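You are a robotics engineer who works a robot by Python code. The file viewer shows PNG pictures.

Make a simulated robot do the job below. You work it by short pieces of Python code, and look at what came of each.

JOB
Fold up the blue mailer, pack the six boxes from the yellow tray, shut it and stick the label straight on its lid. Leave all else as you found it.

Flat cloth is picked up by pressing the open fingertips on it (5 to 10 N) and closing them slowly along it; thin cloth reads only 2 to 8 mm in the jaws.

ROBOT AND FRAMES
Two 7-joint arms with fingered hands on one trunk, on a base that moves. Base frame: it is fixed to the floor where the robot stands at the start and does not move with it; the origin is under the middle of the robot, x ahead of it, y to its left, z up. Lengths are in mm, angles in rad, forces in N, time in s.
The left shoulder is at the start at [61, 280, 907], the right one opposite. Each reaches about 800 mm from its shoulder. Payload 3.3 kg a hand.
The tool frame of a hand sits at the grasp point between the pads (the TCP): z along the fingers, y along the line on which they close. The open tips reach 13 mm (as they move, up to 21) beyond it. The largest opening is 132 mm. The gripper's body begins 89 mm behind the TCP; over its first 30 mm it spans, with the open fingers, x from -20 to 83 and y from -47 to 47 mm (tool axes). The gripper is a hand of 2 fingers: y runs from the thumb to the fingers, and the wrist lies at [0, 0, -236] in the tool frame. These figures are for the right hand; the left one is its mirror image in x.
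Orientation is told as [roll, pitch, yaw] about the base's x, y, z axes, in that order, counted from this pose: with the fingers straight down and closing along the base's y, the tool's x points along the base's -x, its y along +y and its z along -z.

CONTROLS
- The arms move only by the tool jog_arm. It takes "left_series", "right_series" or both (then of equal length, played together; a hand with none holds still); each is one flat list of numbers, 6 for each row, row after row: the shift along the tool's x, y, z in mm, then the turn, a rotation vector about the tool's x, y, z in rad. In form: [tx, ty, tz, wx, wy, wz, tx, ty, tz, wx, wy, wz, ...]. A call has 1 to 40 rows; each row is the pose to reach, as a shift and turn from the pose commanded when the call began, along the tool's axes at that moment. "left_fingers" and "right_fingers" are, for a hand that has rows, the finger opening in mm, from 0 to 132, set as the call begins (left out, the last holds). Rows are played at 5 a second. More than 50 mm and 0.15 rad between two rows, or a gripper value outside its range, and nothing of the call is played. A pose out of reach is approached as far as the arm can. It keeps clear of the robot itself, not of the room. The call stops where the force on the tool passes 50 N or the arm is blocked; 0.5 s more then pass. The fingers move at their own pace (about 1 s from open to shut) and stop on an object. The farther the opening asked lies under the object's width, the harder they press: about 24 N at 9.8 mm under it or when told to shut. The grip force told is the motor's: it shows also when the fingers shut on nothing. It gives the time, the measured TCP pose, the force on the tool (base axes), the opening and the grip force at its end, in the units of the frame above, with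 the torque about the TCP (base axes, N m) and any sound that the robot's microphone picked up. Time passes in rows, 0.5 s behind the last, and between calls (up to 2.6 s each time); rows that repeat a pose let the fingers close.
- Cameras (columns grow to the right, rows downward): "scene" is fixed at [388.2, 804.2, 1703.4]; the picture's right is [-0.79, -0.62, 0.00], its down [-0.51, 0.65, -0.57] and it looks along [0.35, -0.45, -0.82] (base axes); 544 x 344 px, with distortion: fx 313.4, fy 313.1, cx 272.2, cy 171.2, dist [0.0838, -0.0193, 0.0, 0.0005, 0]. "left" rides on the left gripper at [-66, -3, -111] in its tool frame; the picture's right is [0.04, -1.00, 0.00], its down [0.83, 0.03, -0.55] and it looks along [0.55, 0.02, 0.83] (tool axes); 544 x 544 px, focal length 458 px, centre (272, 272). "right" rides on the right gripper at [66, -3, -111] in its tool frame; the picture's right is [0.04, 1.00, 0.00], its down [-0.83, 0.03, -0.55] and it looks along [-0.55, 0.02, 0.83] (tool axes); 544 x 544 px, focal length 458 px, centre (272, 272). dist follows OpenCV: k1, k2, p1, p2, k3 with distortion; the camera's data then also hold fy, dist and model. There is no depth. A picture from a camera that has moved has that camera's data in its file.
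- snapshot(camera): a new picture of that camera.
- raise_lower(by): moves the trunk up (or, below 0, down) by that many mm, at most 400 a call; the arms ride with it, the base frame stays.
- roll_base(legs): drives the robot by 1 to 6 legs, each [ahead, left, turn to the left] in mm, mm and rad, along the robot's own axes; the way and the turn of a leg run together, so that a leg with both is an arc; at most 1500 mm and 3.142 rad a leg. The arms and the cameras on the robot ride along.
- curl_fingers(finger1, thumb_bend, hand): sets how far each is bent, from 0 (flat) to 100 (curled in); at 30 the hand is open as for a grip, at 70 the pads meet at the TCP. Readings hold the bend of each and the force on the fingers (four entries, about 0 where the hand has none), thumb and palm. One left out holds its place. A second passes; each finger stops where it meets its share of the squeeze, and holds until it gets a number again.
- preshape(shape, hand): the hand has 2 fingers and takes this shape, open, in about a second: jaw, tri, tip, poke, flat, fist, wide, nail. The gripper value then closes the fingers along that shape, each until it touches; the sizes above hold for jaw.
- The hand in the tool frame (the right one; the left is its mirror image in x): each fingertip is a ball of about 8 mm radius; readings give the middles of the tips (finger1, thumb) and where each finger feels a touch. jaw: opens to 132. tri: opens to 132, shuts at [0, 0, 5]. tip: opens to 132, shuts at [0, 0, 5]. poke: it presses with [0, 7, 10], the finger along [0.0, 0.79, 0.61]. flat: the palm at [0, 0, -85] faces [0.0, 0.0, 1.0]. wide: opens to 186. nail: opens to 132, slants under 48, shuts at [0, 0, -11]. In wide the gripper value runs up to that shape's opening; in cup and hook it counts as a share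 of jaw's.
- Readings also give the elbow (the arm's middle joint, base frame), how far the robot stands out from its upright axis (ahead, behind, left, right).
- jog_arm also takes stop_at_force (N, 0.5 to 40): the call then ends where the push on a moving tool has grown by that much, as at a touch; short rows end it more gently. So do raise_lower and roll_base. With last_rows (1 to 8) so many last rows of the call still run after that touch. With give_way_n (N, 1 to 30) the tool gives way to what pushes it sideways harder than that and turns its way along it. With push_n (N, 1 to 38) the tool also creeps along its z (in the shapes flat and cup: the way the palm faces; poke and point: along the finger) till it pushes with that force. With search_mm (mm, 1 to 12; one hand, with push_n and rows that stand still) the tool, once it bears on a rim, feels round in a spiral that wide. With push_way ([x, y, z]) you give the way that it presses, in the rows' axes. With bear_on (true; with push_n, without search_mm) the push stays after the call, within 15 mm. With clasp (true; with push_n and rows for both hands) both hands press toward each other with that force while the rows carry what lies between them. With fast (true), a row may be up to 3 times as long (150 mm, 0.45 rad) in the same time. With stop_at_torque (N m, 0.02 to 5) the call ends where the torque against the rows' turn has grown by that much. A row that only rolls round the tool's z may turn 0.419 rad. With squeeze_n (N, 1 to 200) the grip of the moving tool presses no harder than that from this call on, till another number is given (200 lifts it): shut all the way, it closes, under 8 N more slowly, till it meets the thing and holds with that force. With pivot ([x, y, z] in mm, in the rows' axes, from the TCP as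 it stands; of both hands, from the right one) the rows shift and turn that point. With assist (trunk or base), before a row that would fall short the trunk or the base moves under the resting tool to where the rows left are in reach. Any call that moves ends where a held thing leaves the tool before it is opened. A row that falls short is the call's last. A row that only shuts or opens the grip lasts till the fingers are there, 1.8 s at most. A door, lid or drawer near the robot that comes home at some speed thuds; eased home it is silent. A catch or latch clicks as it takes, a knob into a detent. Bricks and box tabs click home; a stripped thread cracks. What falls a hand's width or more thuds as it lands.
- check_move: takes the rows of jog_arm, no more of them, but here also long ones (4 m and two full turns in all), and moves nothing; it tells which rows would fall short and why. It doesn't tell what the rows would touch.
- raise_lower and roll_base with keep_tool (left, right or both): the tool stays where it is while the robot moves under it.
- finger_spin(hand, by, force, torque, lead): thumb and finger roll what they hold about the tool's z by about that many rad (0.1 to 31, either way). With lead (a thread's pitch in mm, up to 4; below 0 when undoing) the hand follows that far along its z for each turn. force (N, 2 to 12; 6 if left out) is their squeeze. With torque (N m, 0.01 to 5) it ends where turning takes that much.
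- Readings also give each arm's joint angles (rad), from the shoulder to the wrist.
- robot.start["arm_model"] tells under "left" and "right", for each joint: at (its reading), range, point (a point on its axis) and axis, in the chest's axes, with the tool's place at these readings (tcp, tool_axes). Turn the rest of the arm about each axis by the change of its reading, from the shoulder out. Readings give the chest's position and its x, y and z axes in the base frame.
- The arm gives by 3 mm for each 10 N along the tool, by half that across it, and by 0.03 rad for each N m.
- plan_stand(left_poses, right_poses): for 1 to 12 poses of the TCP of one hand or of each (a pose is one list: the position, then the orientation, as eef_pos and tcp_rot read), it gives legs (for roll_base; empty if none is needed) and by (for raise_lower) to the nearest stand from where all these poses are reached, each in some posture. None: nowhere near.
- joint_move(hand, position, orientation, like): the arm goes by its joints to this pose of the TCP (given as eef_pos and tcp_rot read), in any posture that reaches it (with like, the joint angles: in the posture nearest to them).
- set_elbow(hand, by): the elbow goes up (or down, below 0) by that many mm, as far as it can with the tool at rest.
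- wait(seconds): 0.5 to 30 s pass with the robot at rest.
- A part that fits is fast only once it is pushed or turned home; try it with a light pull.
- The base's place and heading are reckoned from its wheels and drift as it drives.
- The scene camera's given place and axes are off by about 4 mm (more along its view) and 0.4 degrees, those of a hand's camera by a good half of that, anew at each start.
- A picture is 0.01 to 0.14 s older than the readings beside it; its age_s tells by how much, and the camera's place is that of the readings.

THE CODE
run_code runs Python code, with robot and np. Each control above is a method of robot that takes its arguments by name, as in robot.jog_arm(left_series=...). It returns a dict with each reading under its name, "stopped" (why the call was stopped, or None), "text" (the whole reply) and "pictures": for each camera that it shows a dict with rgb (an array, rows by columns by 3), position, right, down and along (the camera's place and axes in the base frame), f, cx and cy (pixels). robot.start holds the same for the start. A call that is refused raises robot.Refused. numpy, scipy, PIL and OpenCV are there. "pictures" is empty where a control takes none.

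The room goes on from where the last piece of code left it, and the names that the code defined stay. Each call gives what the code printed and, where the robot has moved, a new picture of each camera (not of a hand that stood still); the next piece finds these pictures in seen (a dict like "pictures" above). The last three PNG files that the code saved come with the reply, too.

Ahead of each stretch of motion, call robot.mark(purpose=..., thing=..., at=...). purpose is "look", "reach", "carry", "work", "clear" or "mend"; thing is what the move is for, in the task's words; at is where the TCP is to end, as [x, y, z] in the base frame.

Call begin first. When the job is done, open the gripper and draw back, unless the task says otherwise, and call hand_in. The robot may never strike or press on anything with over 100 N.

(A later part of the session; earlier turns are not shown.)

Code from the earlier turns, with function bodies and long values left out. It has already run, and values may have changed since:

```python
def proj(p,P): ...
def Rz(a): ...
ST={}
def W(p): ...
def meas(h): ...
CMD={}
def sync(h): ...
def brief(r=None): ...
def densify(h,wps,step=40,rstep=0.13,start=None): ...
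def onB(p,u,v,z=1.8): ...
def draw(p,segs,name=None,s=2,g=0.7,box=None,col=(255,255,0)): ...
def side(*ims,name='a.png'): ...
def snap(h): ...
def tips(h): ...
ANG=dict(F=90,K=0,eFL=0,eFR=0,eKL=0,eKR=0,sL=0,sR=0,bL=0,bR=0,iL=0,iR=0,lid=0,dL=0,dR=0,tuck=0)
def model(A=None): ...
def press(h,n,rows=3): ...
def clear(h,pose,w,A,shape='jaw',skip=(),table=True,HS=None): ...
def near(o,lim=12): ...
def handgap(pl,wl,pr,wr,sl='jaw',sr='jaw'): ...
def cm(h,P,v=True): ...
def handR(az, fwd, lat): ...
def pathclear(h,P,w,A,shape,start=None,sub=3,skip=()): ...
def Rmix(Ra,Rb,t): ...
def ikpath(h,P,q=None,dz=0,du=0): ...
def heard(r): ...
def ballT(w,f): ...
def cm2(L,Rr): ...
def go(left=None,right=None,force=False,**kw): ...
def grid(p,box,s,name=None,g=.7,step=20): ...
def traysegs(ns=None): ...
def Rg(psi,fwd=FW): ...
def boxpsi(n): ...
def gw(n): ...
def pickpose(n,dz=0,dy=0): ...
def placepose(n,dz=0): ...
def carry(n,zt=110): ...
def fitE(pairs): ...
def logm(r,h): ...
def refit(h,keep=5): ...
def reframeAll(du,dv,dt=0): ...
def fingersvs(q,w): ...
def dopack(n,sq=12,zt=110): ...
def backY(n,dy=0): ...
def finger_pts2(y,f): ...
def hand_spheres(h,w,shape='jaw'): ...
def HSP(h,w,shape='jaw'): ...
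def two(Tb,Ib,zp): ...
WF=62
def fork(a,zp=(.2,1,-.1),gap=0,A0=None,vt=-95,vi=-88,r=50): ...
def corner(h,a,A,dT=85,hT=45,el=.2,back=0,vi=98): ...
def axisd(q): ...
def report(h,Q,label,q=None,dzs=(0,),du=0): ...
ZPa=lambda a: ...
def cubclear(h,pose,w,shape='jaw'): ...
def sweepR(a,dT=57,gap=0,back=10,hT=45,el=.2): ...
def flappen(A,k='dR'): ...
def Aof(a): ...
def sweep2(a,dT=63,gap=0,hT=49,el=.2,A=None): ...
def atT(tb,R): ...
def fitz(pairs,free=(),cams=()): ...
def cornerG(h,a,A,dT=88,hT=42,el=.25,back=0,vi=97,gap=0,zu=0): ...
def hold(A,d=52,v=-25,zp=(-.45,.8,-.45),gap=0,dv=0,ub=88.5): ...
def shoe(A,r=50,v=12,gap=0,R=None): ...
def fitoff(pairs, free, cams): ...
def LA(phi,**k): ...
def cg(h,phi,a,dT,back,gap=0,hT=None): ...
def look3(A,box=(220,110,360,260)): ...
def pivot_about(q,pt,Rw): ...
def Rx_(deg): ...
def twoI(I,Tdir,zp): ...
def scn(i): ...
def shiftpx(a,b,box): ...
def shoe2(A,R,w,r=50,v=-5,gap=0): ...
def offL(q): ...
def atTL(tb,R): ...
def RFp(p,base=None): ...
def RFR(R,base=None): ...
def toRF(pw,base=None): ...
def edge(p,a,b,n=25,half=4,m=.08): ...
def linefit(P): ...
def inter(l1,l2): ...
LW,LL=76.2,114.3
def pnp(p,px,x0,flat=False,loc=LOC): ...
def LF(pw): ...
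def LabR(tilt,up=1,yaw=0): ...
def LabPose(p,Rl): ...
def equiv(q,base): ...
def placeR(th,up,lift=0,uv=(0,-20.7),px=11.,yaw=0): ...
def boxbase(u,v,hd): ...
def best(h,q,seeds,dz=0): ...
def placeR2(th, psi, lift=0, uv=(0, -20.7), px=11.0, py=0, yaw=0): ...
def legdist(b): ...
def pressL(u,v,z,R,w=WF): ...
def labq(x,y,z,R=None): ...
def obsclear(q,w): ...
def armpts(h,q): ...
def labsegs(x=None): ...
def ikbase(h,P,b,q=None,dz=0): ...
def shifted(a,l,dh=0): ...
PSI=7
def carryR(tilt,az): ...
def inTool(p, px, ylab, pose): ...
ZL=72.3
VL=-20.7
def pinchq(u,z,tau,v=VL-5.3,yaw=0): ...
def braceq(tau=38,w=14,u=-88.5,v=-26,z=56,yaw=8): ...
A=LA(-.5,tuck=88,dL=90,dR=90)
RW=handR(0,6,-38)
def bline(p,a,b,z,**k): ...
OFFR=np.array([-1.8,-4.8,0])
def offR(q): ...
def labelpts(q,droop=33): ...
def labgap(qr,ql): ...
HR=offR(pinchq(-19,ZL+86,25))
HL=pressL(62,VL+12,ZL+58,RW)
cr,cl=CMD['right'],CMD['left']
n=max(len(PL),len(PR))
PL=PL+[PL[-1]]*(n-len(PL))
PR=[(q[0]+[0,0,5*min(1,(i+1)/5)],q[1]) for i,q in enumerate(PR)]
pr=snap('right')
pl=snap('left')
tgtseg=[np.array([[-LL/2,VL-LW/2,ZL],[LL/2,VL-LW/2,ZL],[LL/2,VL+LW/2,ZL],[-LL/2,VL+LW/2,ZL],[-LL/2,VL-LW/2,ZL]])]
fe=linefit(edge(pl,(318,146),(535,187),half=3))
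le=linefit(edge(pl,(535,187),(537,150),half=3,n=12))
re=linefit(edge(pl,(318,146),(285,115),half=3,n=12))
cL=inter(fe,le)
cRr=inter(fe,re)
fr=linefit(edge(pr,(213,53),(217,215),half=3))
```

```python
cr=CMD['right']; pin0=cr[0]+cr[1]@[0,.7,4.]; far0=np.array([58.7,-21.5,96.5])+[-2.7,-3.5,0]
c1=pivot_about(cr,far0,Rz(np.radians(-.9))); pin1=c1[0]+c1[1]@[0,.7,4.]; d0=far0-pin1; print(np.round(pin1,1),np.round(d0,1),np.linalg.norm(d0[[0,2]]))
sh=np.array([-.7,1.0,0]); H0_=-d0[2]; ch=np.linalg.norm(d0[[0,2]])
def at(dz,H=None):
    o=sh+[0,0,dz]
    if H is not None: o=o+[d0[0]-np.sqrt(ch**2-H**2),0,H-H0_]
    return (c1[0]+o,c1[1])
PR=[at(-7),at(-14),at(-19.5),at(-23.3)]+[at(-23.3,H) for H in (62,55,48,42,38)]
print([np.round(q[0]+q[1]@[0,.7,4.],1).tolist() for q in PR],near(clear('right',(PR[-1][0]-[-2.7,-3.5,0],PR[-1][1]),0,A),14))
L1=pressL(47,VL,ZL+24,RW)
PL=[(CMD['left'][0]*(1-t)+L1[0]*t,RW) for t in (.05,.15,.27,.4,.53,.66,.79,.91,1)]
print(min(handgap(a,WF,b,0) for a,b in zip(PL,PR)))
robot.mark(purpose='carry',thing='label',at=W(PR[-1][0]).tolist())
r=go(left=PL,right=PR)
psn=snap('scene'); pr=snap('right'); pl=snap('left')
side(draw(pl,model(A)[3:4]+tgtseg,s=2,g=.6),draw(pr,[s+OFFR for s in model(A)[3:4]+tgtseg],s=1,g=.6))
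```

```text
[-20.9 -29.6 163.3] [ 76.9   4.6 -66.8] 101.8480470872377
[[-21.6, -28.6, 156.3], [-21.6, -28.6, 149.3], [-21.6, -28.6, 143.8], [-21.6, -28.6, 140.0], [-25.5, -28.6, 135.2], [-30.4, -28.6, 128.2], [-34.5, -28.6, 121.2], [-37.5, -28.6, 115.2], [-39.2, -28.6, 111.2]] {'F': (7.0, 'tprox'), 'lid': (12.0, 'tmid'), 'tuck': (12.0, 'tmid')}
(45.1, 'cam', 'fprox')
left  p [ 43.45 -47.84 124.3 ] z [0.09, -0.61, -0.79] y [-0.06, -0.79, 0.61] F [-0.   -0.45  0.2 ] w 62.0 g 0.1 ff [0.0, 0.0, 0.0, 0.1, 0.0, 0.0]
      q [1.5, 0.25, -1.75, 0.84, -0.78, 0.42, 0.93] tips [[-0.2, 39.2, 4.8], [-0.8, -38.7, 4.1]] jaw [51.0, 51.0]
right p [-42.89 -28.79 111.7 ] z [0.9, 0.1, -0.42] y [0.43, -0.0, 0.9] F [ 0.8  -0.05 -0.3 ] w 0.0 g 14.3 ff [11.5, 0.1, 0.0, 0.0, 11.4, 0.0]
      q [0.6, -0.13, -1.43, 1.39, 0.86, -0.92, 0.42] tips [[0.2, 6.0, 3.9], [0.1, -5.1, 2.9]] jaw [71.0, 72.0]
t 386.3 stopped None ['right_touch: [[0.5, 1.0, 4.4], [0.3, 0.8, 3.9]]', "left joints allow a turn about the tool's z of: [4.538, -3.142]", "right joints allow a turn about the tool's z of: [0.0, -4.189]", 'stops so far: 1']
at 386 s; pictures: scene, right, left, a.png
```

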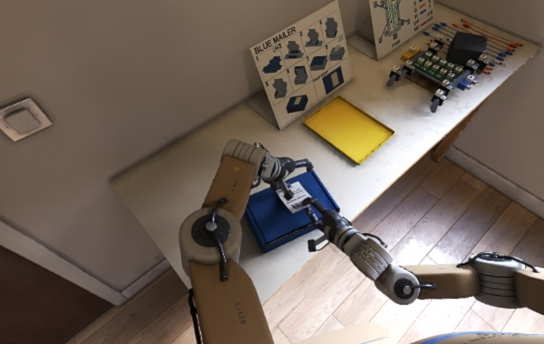

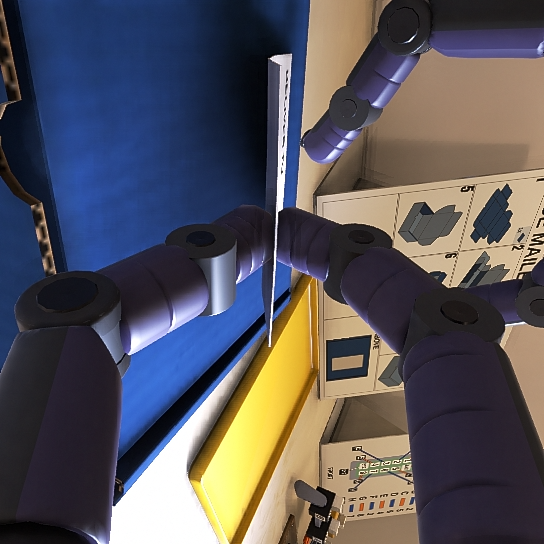

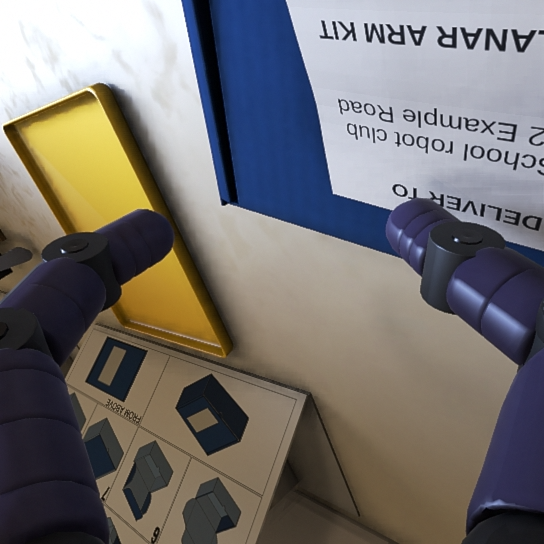

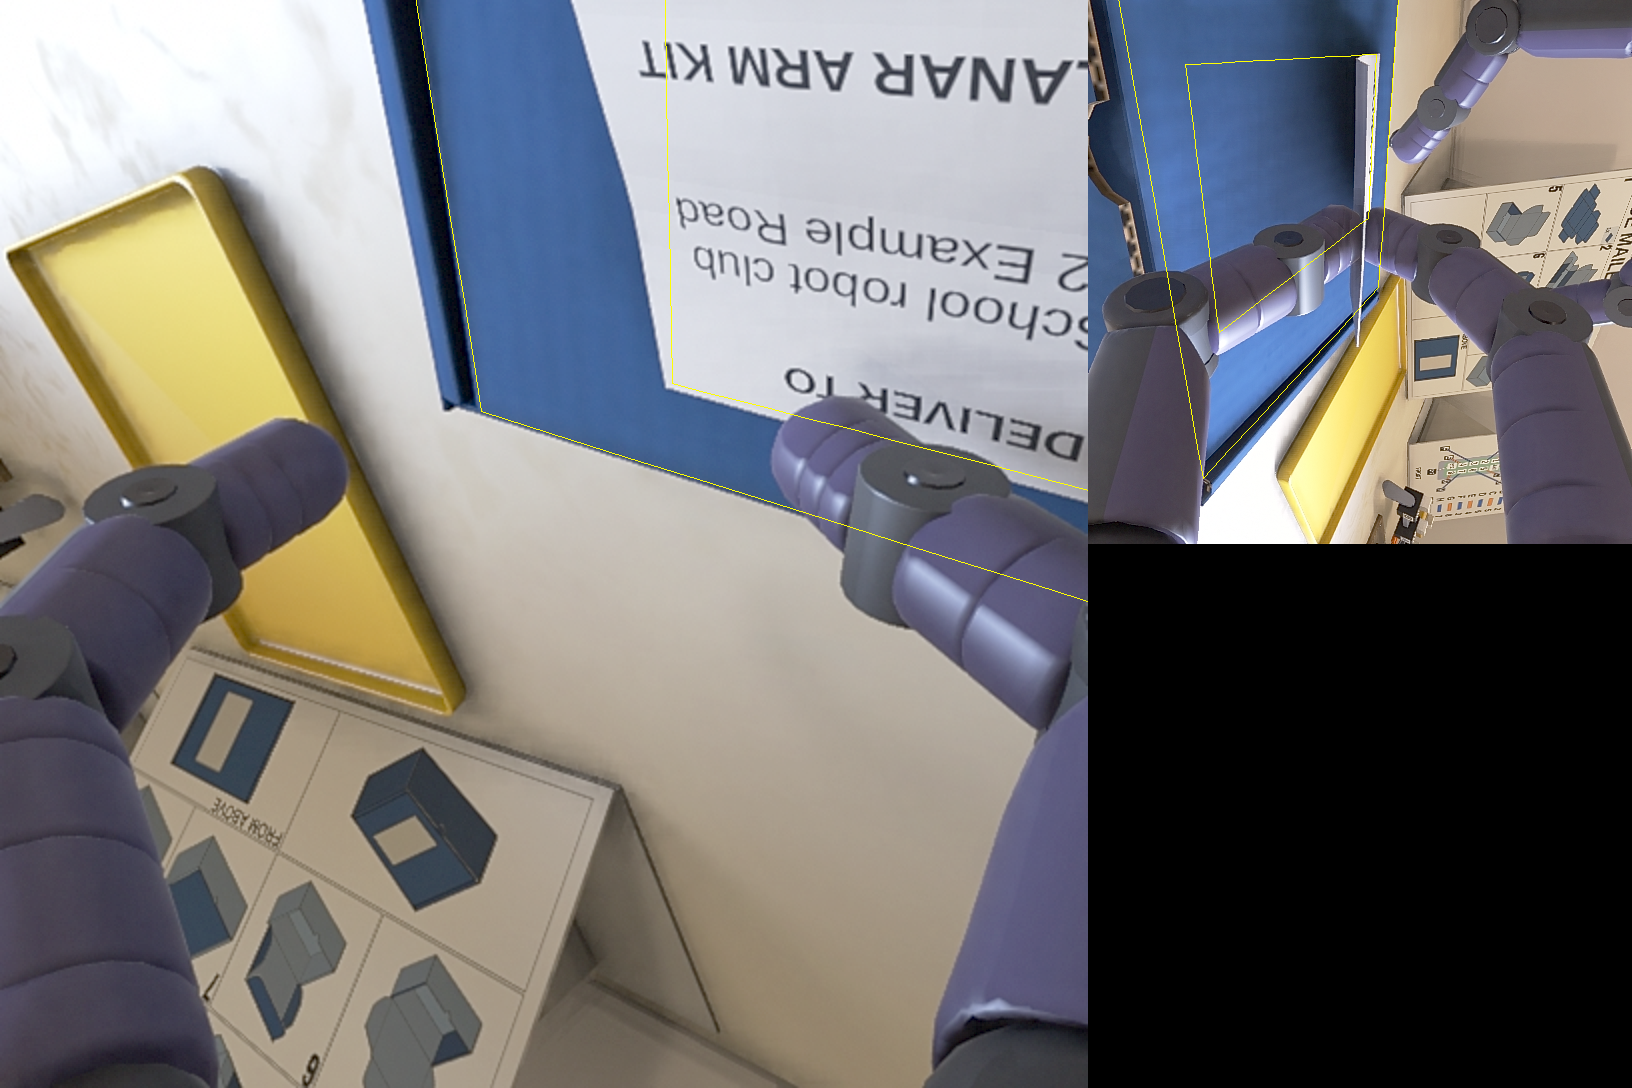

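```python
a=np.array([onB(pl,*e,z=73.5) for e in np.vstack([edge(pl,(335,194),(395,209),half=3,n=12),edge(pl,(512,240),(543,248),half=3,n=8)])])[:,:2]; c,d,res=linefit(a); yl=(np.degrees(np.arctan2(d[1],d[0]))+45)%90-45
be=bline(pl,(242,206),(390,253),73.5,half=3); print('label far edge',np.round(c,1),round(yl,2),res.std(),'lid back edge',be, 'corner',np.round(onB(pl,333,194,z=73.5),1))
if abs(yl-be[1])<1.0:
    cl=CMD['left']; tb=tips('left')[1]; err=tb-(cl[0]+cl[1]@ballT(WF,'t')); print(np.round(err,1))
    PL=[pressL(52.5-err[0],VL-err[1],z,RW) for z in (90,85,81,77,73)]
    robot.mark(purpose='work',thing='press the label onto the lid',at=W(PL[-2][0]).tolist())
    r=go(left=PL,stop_at_force=4,quiet=True); print(r['stopped'],ST['left_force'],np.round(tips('left')[1],1))
    r=press('left',8); brief(r); print(heard(r),np.round(tips('left')[1],1))
    pr=snap('right'); pl=snap('left')
    side(draw(pl,model(A)[3:4]+tgtseg,s=2,g=.6),draw(pr,[],s=1,g=.6))
```

```text
label far edge [ 58.  -24.3] -0.66 0.0577737149621637 lid back edge ([77.3, -69.1], -0.0, 0.04) corner [ 57.7 -59.3  73.5]
[-1.6  1.   1.2]
stopped in row 5 (left hand): the force on the tool changed by as much as was asked; the commanded pose now lies on the row's line, as far along as the tool got [0.7, -1.3, 2.3] [ 52.8 -22.   84.4]
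left  p [ 51.76 -49.3  110.4 ] z [0.09, -0.6, -0.79] y [-0.06, -0.8, 0.6] F [-0.04  1.43  8.1 ] w 60.9 g 0.0 ff [0.0, 0.0, 0.0, 0.1, 7.8, 0.0]
      q [1.48, 0.17, -1.8, 0.7, -0.76, 0.5, 0.9] tips [[-0.2, 39.2, 4.8], [0.3, -37.5, 3.7]] jaw [51.0, 52.0]
right p [-42.71 -28.7  111.8 ] z [0.9, 0.1, -0.42] y [0.43, -0.0, 0.9] F [ 0.9   0.44 -1.1 ] w 0.0 g 14.4 ff [11.4, 0.0, 0.1, 0.0, 11.4, 0.0]
      q [0.6, -0.13, -1.42, 1.38, 0.85, -0.92, 0.42] tips [[0.2, 6.0, 3.9], [0.1, -5.1, 2.9]] jaw [71.0, 72.0]
t 388.9 stopped None ['left_mean force: [0.18, 0.75, 6.06]', 'left_still pressing with: 8', 'left_touch: [-, [-5.0, -42.1, 13.5]]', 'right_mean force: [0.85, -0.78, -0.29]', 'right_touch: [[-0.6, 1.7, 4.1], [0.5, 0.9, 3.9]]', "left joints allow a turn about the tool's z of: [4.538, -2.443]", 'stops so far: 1']
[] [ 54.7 -21.7  84.9]
at 389 s; pictures: scene, left, a.png
```

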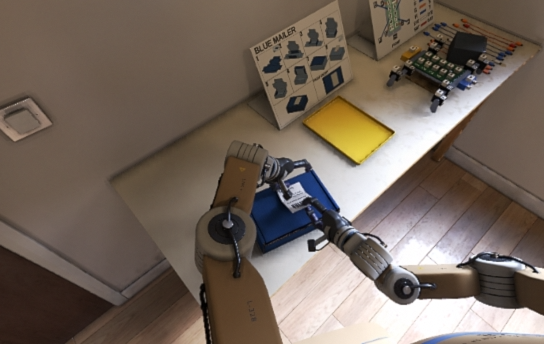

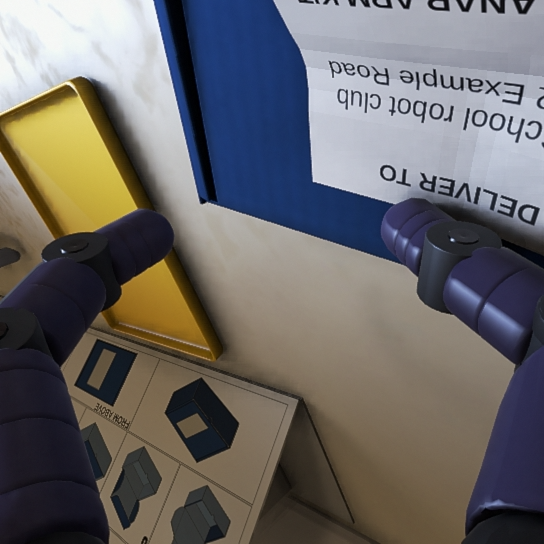

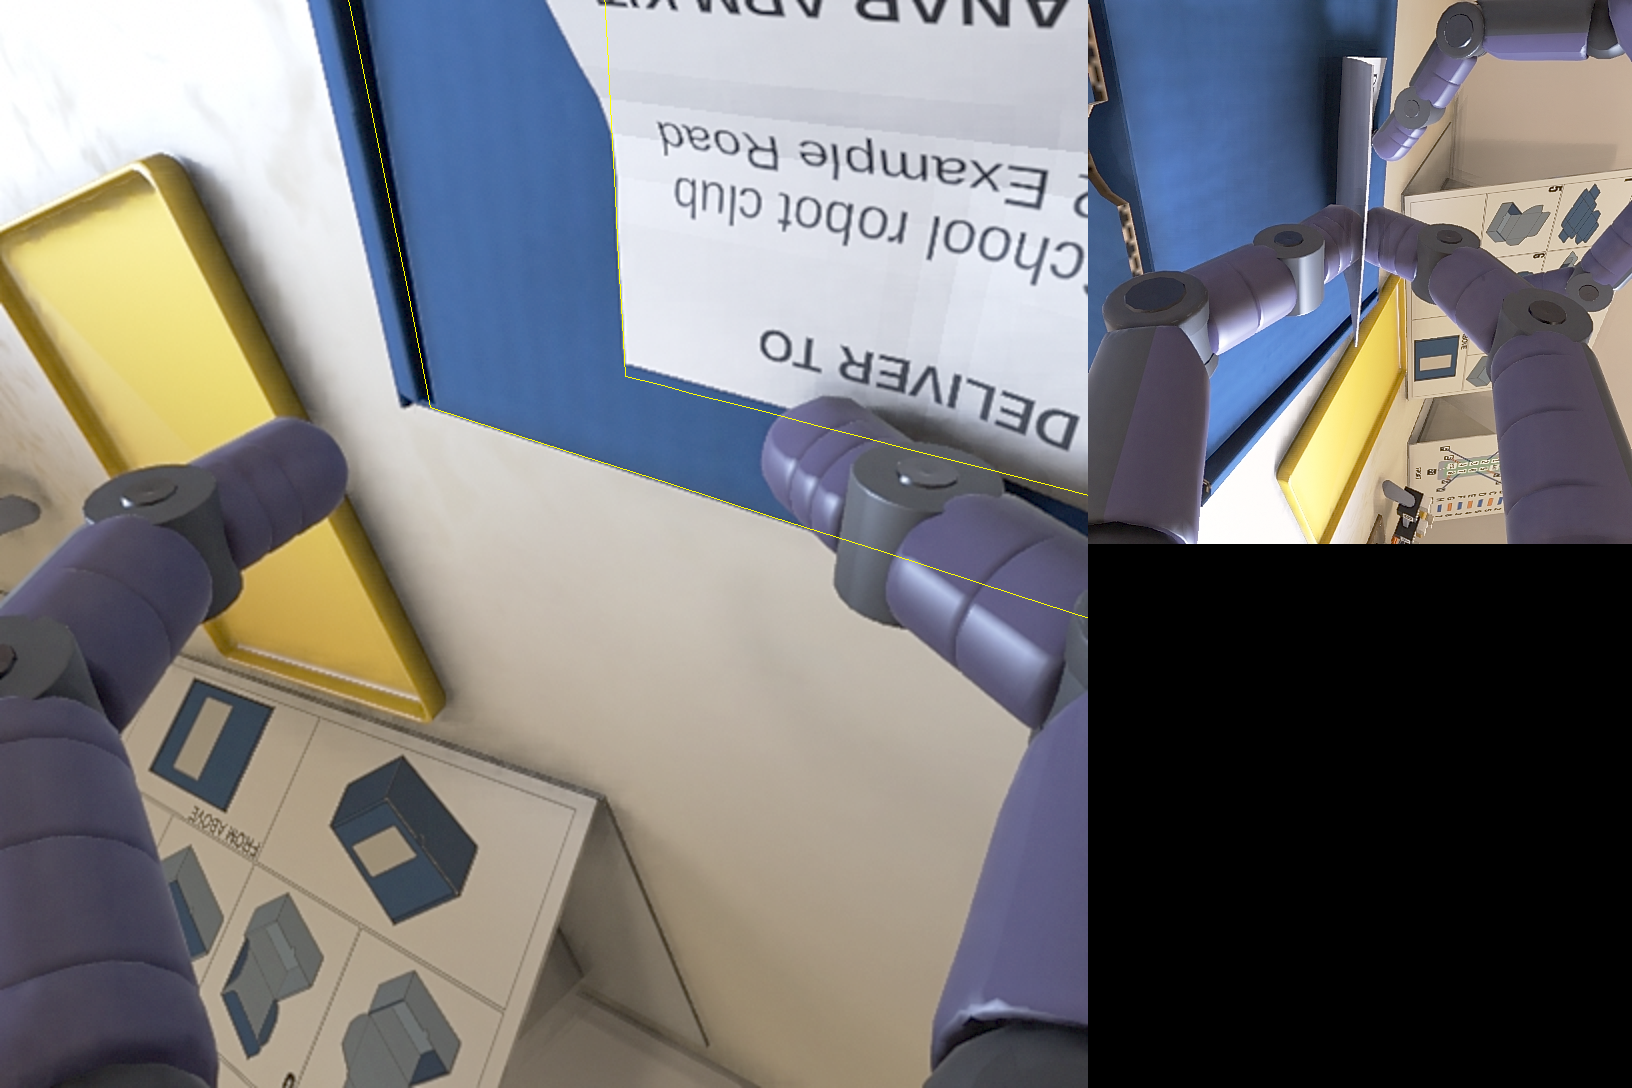

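```python
OFFR=np.array([-2.7,-3.5,0]); cr=CMD['right']
BQ=offR(braceq(u=-91.5,v=-22,z=56))
Q=[cr,(cr[0]+[-9,-1,1],cr[1]),(cr[0]+[-24,-2,1],cr[1]),(cr[0]+[-48,-2,-4],Rmix(cr[1],BQ[1],.3)),(BQ[0]+[-6,0,26],Rmix(cr[1],BQ[1],.8)),(BQ[0]+[-4,0,6],BQ[1]),BQ]
PR=[cr]+densify('right',Q[1:],step=24,rstep=.1)
print(len(PR),pathclear('right',[(q[0]-OFFR,q[1]) for q in PR],14,A,'jaw',start=(cr[0]-OFFR,cr[1])),ikpath('right',PR)[:2])
robot.mark(purpose='clear',thing='label',at=W(BQ[0]).tolist())
r=go(right=PR,rf=14); print(heard(r))
psn=snap('scene'); pr=snap('right'); pl=snap('left')
side(draw(pl,model(A)[3:4]+tgtseg,s=1,g=.6),draw(psn,tgtseg,s=6,box=(240,160,350,260)),draw(pr,[],s=1,g=.6))
```

```text
9 (2.1, ('F', 'ftip', 8)) (0.28, 0.0)
left  p [ 50.28 -49.69 112.9 ] z [0.09, -0.61, -0.79] y [-0.06, -0.79, 0.6] F [ 0.58 -0.49  8.8 ] w 62.2 g 0.0 ff [0.0, 0.1, 0.0, 0.1, 8.8, 0.1]
      q [1.48, 0.18, -1.8, 0.69, -0.76, 0.5, 0.9] tips [[-0.2, 39.2, 4.8], [-0.2, -38.7, 5.0]] jaw [51.0, 51.0]
right p [-107.73  -27.44   47.  ] z [0.76, 0.23, -0.61] y [0.61, 0.09, 0.79] F [-0.45  0.45 -0.7 ] w 12.9 g 0.0 ff [0.0, 0.0, 0.0, 0.0, 0.0, 0.1]
      q [0.43, 0.01, -1.29, 1.59, 0.53, -1.0, 0.44] tips [[-0.2, 15.1, 6.2], [-0.3, -15.1, 4.6]] jaw [65.0, 66.0]
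t 392.6 stopped None ['left_still pressing with: 8', 'left_touch: [-, [-5.4, -42.9, 13.7]]', "right joints allow a turn about the tool's z of: [0.524, -4.014]", 'stops so far: 1']
[]
at 393 s; pictures: scene, right, a.png
```

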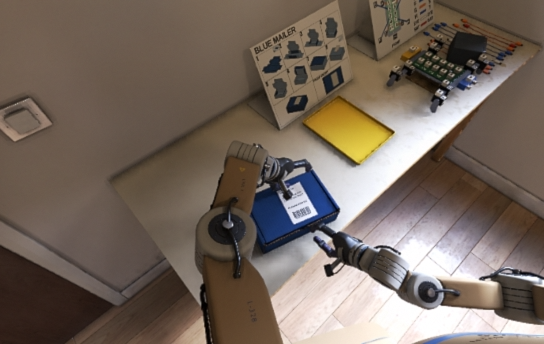

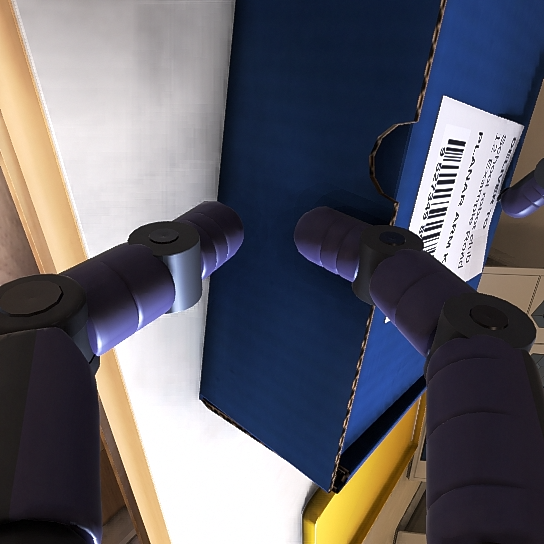

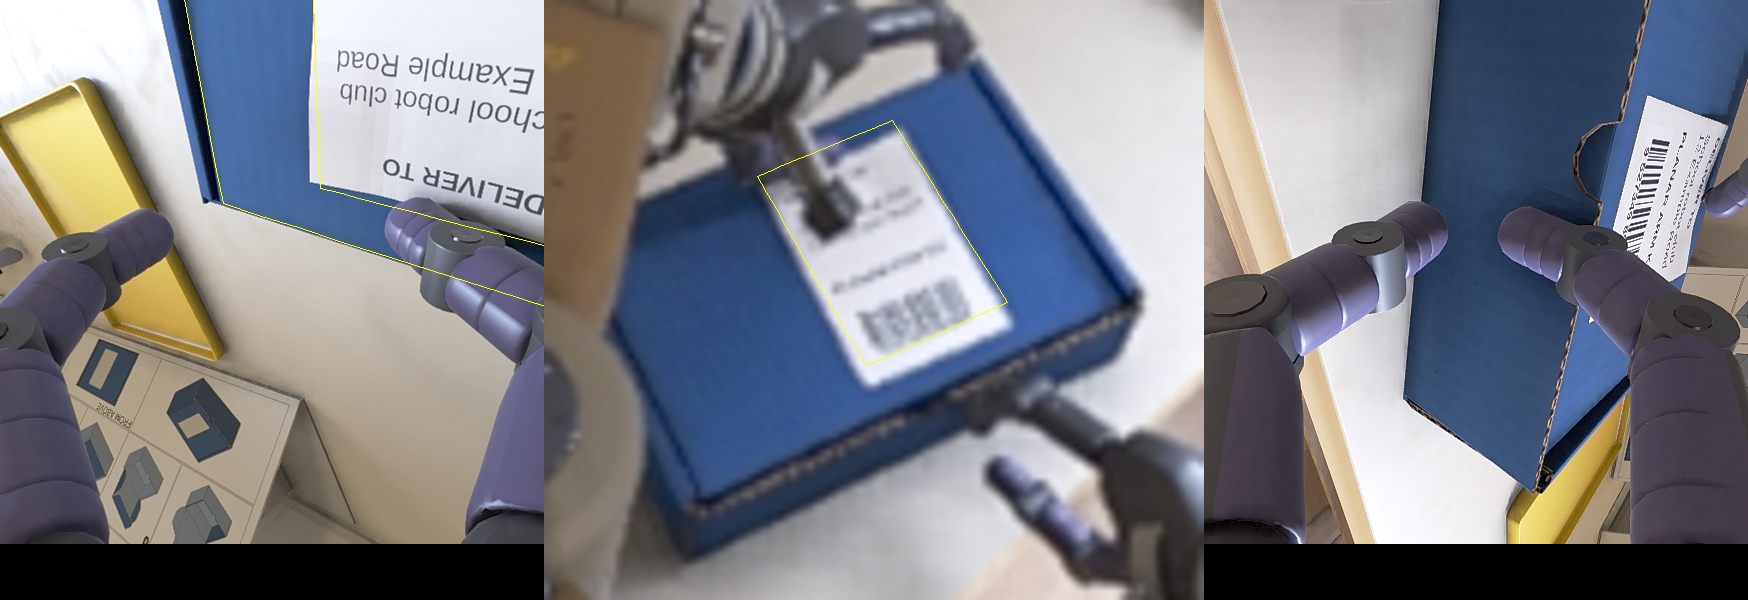

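```python
sync('left'); cl=CMD['left']; u0=tips('left')[1][0]; print(u0)
us=np.linspace(u0,-55,12)[1:]
PL=[(cl[0]+[u-u0,0,-1.8*(u0-u)/108],cl[1]) for u in us]; PL+=[PL[-1]]
print(handgap(PL[-1],WF,CMD['right'],14),ikpath('left',PL)[:2])
robot.mark(purpose='work',thing='wipe the label down on the lid',at=W(PL[-1][0]).tolist())
r=go(left=PL,push_n=8,down=True); print(heard(r),np.round(tips('left')[1],1))
psn=snap('scene'); pr=snap('right'); pl=snap('left')
side(draw(pl,model(A)[3:4]+tgtseg,s=1,g=.6),draw(psn,[],s=6,box=(240,160,350,260)),draw(pr,[],s=1,g=.6))
```

```text
52.98241313784365
(30.0, 'ttip', 'fdist') (0.58, 0.0)
left  p [-57.27 -48.64 107.8 ] z [0.09, -0.61, -0.79] y [-0.06, -0.79, 0.61] F [ 1.92 -0.95  7.  ] w 61.8 g 0.1 ff [0.0, 0.0, 0.1, 0.0, 6.5, 0.1]
      q [1.38, 0.49, -1.6, 1.52, -0.78, -0.01, 1.12] tips [[-0.2, 39.2, 4.8], [0.2, -39.0, 4.0]] jaw [51.0, 51.0]
right p [-106.75  -28.29   47.7 ] z [0.76, 0.23, -0.61] y [0.61, 0.09, 0.79] F [-0.58  0.05  0.1 ] w 12.9 g 0.1 ff [0.0, 0.1, 0.1, 0.0, 0.1, 0.1]
      q [0.43, 0.01, -1.28, 1.59, 0.52, -1.0, 0.44] tips [[-0.2, 15.1, 6.2], [-0.3, -15.1, 4.6]] jaw [65.0, 66.0]
t 395.2 stopped None ['left_touch: [-, [-5.2, -43.5, 13.3]]', "left joints allow a turn about the tool's z of: [4.538, -2.269]", 'stops so far: 1']
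[] [-54.2 -20.2  81. ]
at 395 s; pictures: scene, left, a.png
```

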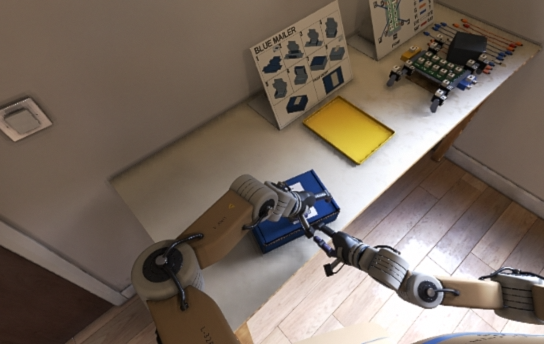

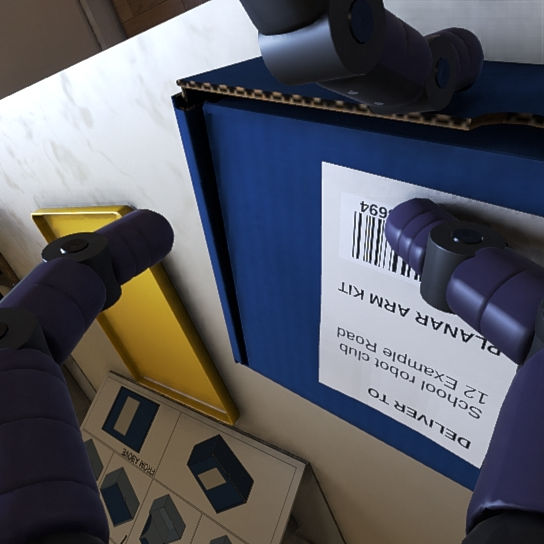

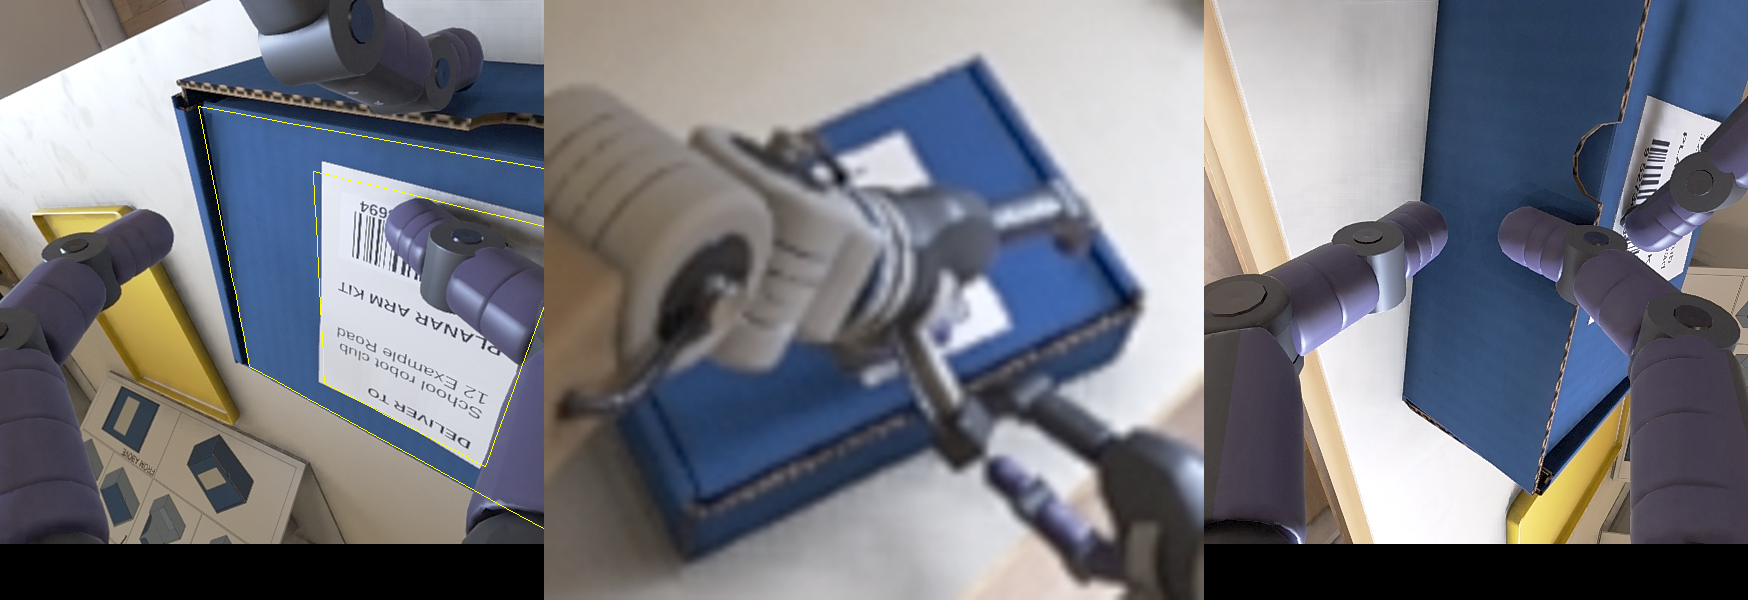

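```python
sync('left'); cl=CMD['left']; t0=tips('left')[1]
def wz(u): return 1.7*(u+54)/107
wps=[(-50,-46),(50,-46),(50,4),(-52,4)]
Q=[(cl[0]+[u-t0[0],v-t0[1],wz(u)],cl[1]) for u,v in wps]
PL=densify('left',Q,step=17); print(len(PL),min(handgap(q,WF,CMD['right'],14) for q in PL),ikpath('left',PL)[:2])
robot.mark(purpose='work',thing='smooth the edges of the label',at=W(PL[-1][0]).tolist())
r=go(left=PL,push_n=7,down=True); print(heard(r),np.round(tips('left')[1],1))
psn=snap('scene'); pr=snap('right'); pl=snap('left')
side(draw(pl,model(A)[3:4]+tgtseg,s=1,g=.6),draw(psn,[],s=6,box=(240,160,350,260)),draw(pr,[],s=1,g=.6))
```

```text
18 (31.4, 'ttip', 'fdist') (0.46, 0.0)
left  p [-56.56 -25.3  108.3 ] z [0.09, -0.61, -0.79] y [-0.07, -0.79, 0.61] F [0.67 0.44 4.8 ] w 63.7 g 0.1 ff [0.1, 0.0, 0.0, 0.0, 3.7, 0.0]
      q [1.33, 0.56, -1.51, 1.55, -0.85, -0.02, 1.06] tips [[-0.2, 39.2, 4.8], [-0.2, -41.5, 5.1]] jaw [51.0, 51.0]
right p [-106.88  -28.25   47.7 ] z [0.76, 0.23, -0.61] y [0.61, 0.09, 0.79] F [ 0.22 -1.34  0.1 ] w 12.9 g 0.1 ff [0.0, 0.1, 0.0, 0.0, 0.0, 0.0]
      q [0.43, 0.01, -1.28, 1.59, 0.52, -1.0, 0.44] tips [[-0.2, 15.1, 6.2], [-0.3, -15.1, 4.6]] jaw [65.0, 66.0]
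t 399.2 stopped None ['left_touch: [-, [-2.1, -44.6, 14.4]]', "left joints allow a turn about the tool's z of: [4.538, -2.269]", 'stops so far: 1']
[] [-53.6   4.5  79.1]
at 399 s; pictures: scene, left, a.png
```

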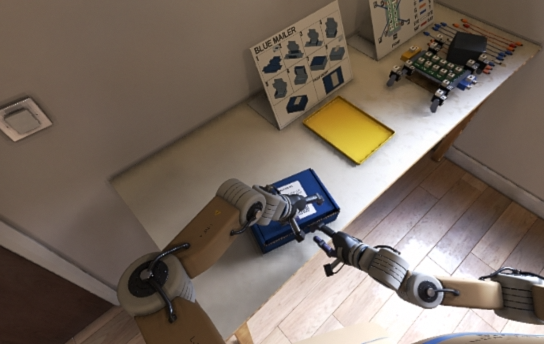

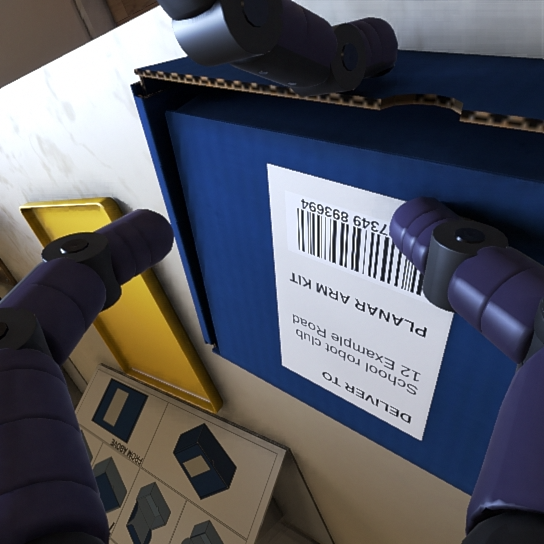

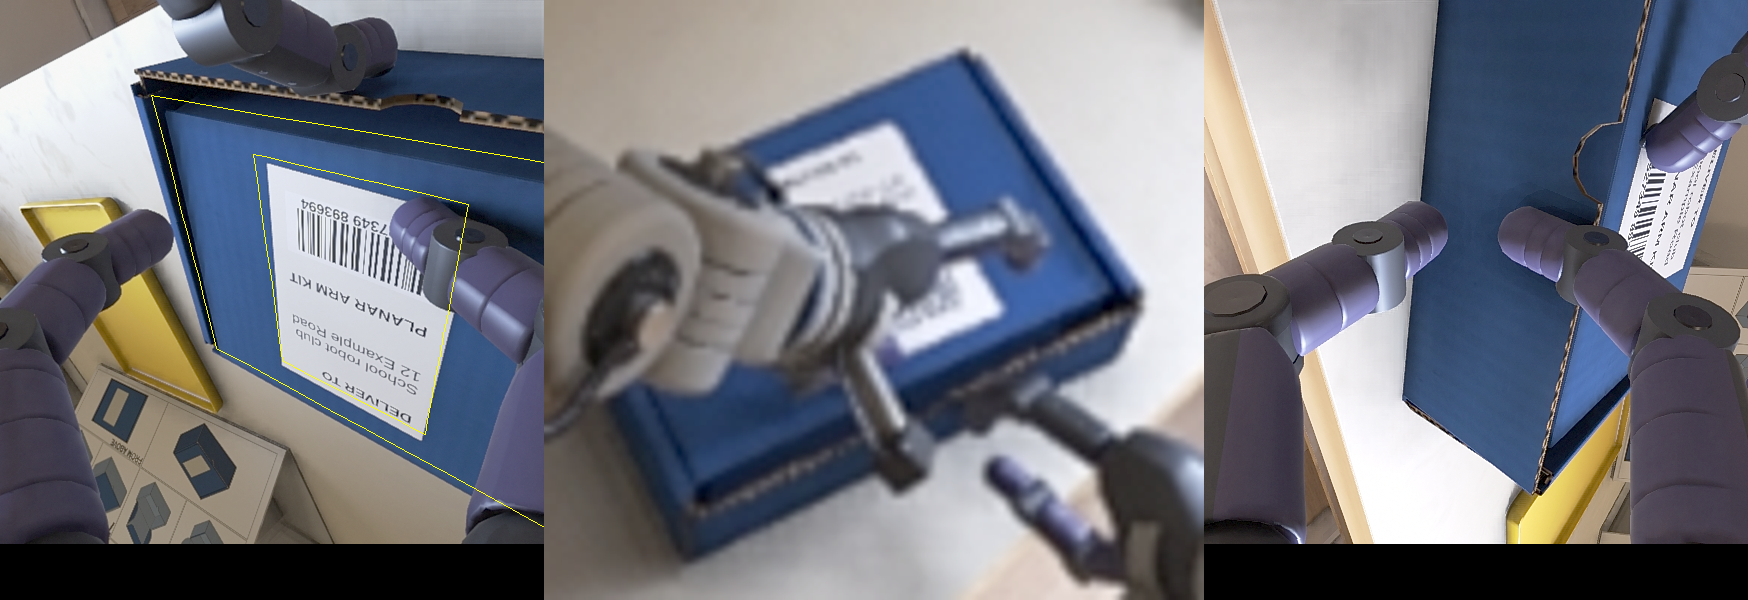

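```python
side(grid(pl,(110,50,330,200),4,g=.5,step=20),grid(pl,(170,290,300,400),5,g=.5,step=20))
print('back edge',bline(pl,(222,354),(470,492),73.5,half=3))
print('front wall top',bline(pl,(160,76),(250,88),73,half=3), 'lid front',bline(pl,(180,113),(440,167),71.5,half=3))
print('wall back corner',onB(pl,205,342,z=75),'front corner',onB(pl,132,86,z=75))
grid(pr,(290,330,440,510),6,g=.5,step=20,name='b.png')
```

```text
back edge ([82.5, -24.6], -0.02, 0.01)
front wall top ([-80.1, -77.7], 0.17, 0.02) lid front ([-67.0, -36.7], -0.09, 0.03)
wall back corner [  73.89 -116.82   75.  ] front corner [ -76.4  -116.05   75.  ]
at 399 s; pictures: a.png, b.png
```

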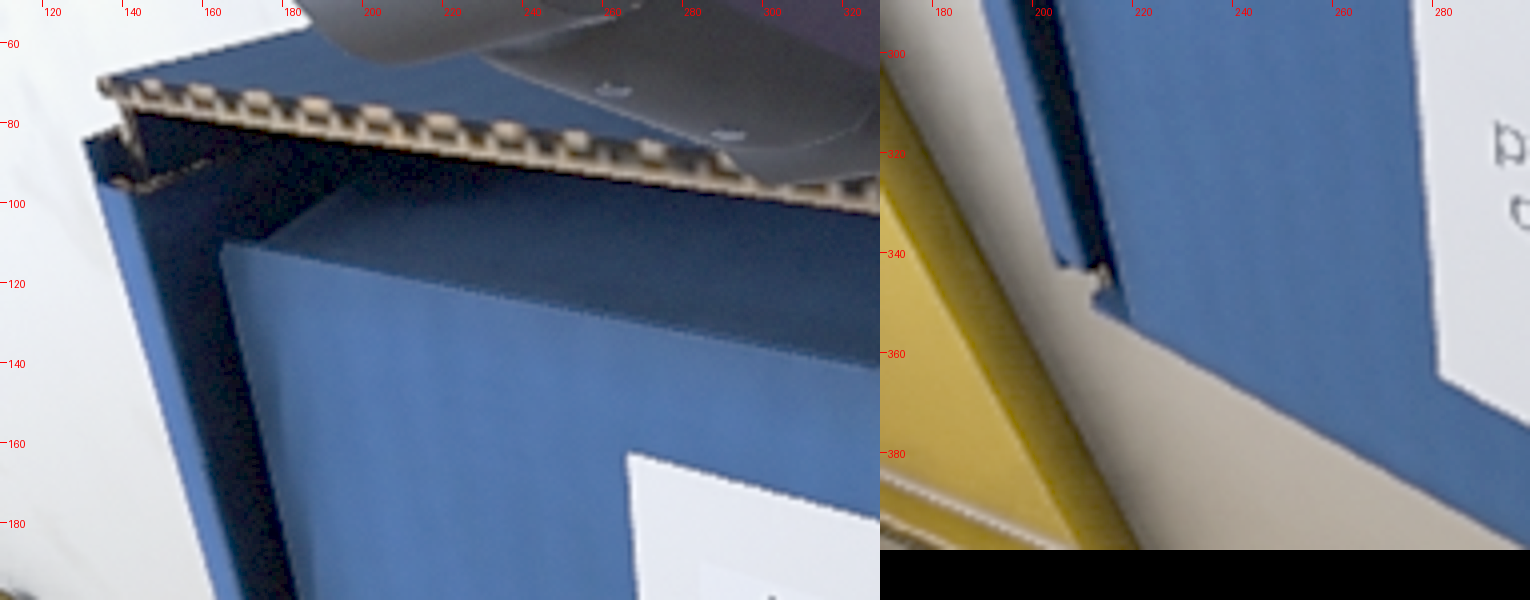

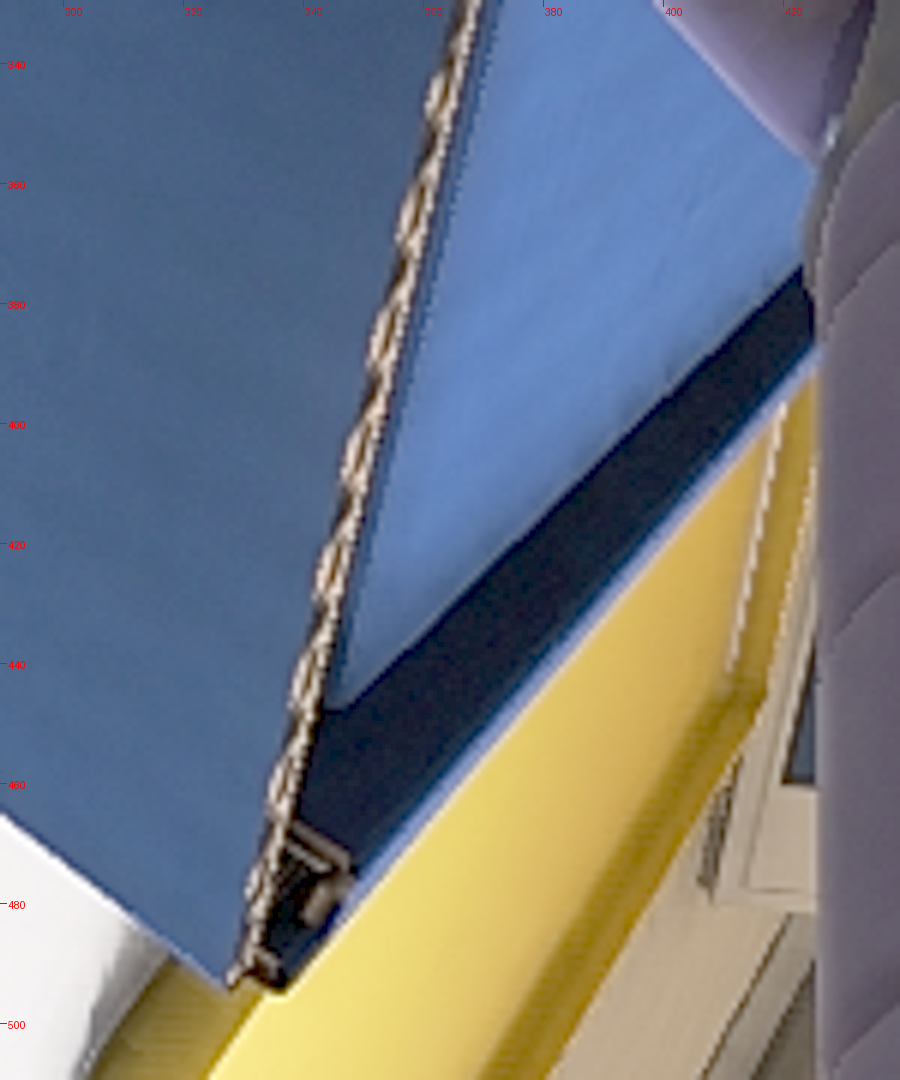

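```python
A2={**ANG,'K':86,'lid':95.2,'tuck':81.5,'dL':89,'dR':89}
sync('left'); cl=CMD['left']; t0=tips('left')[1]
for fw,lat in((14,33),(18,33),(22,33)):
    RK=handR(0,fw,-lat)
    Q=[(cl[0]+[0,0,12],cl[1]),pressL(20,-8,104,Rmix(cl[1],RK,.6)),pressL(88,-20,100,RK),pressL(101,-22,84,RK),pressL(100,-22,65,RK)]
    PK=densify('left',Q,step=32); m,e,J=ikpath('left',PK)
    print(fw,lat,len(PK),m,e,np.round(J[-1],1),pathclear('left',PK[1:],WF,A2,'jaw',start=PK[0]),near(clear('left',pressL(90,-22,65,RK),WF,A2),6))
RK=handR(0,18,-33)
Q=[(cl[0]+[0,0,12],cl[1]),pressL(20,-8,104,Rmix(cl[1],RK,.6)),pressL(88,-20,100,RK),pressL(101,-22,84,RK),pressL(100,-22,65,RK)]
PK=densify('left',Q,step=32); cm('left',PK); print(np.round(tips('right'),1))
```

```text
14 33 9 0.31 0.0 [ 1.4 -0.  -2.3  0.3 -0.4  0.7  1.1] (5.6, ('K', 'tdist', 7)) {'K': (-2.8, 'tdist'), 'lid': (-2.8, 'tdist')}
18 33 9 0.38 0.0 [ 1.4  0.  -1.8  0.4 -0.7  0.4  0.7] (4.7, ('K', 'tdist', 7)) {'K': (-3.5, 'tdist'), 'lid': (-3.5, 'tdist')}
22 33 9 0.53 0.0 [ 1.4  0.1 -1.6  0.6 -0.8  0.1  0.6] (3.8, ('K', 'tmid', 7)) {'K': (-4.3, 'tdist'), 'lid': (-4.3, 'tdist')}
check left : every row is in reach
[[ -92.9  -25.7   55.8]
 [-112.5  -28.9   33. ]]
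at 399 s; pictures: scene
```

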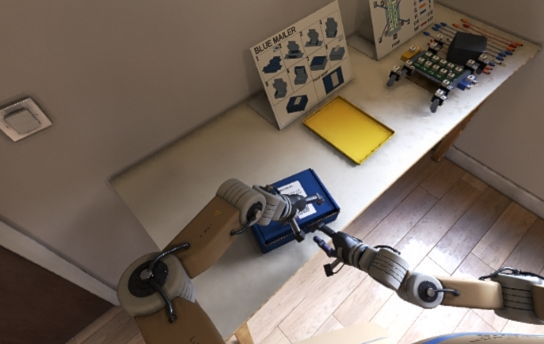

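```python
RK=handR(0,22,-33)
Q=[(cl[0]+[0,0,12],cl[1]),pressL(20,-8,104,Rmix(cl[1],RK,.6)),pressL(90,-20,100,RK),pressL(104,-22,84,RK),pressL(102,-22,67,RK)]
PK=densify('left',Q,step=32); cr=CMD['right']
robot.mark(purpose='mend',thing='back wall of the blue mailer',at=W(pressL(88,-22,67,RK)[0]).tolist())
r=go(left=PK,right=[(cr[0]+[1.5,0,0],cr[1])],quiet=True); print(r['stopped'],np.round(tips('left')[1],1),ST['left_force'],ST['right_force'])
if not r['stopped']:
    r=go(left=[pressL(u,-22,67,RK) for u in (97,93,89,85,81,78)],stop_at_force=12); print(np.round(tips('left')[1],1),np.round(tips('right')[0],1),heard(r))
psn=snap('scene'); pr=snap('right'); pl=snap('left')
side(draw(pl,model(A)[3:4]+tgtseg,s=1,g=.6),draw(psn,[],s=6,box=(240,160,350,260)),draw(pr,[],s=1,g=.6))
```

```text
None [104.4 -22.9  65.1] [0.1, 0.5, 0.3] [-0.7, 0.8, -0.9]
left  p [ 72.59 -52.59  91.2 ] z [0.32, -0.51, -0.8] y [-0.2, -0.86, 0.47] F [5.05 0.38 6.8 ] w 61.6 g 0.1 ff [0.0, 0.1, 0.1, 0.1, 10.0, 0.0]
      q [1.38, 0.23, -1.61, 0.91, -0.73, -0.0, 0.72] tips [[-0.2, 39.2, 4.8], [-0.3, -39.0, 4.5]] jaw [51.0, 51.0]
right p [-105.09  -29.15   47.1 ] z [0.76, 0.23, -0.61] y [0.61, 0.09, 0.79] F [-3.58 -0.21  0.2 ] w 12.0 g 0.0 ff [3.6, 0.0, 0.1, 0.1, 0.1, 0.1]
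      q [0.43, 0.01, -1.28, 1.58, 0.52, -1.0, 0.45] tips [[-0.1, 13.2, 5.2], [-0.3, -15.1, 4.6]] jaw [67.0, 66.0]
t 403.3 stopped None ['left_touch: [-, [-6.5, -47.7, -9.8]]', 'right_touch: [[-4.5, 19.8, 9.9], -]', "left joints allow a turn about the tool's z of: [4.363, -4.014]", 'stops so far: 1']
[ 81.5 -21.4  69. ] [-93.1 -26.9  54.3] []
at 403 s; pictures: scene, left, a.png
```

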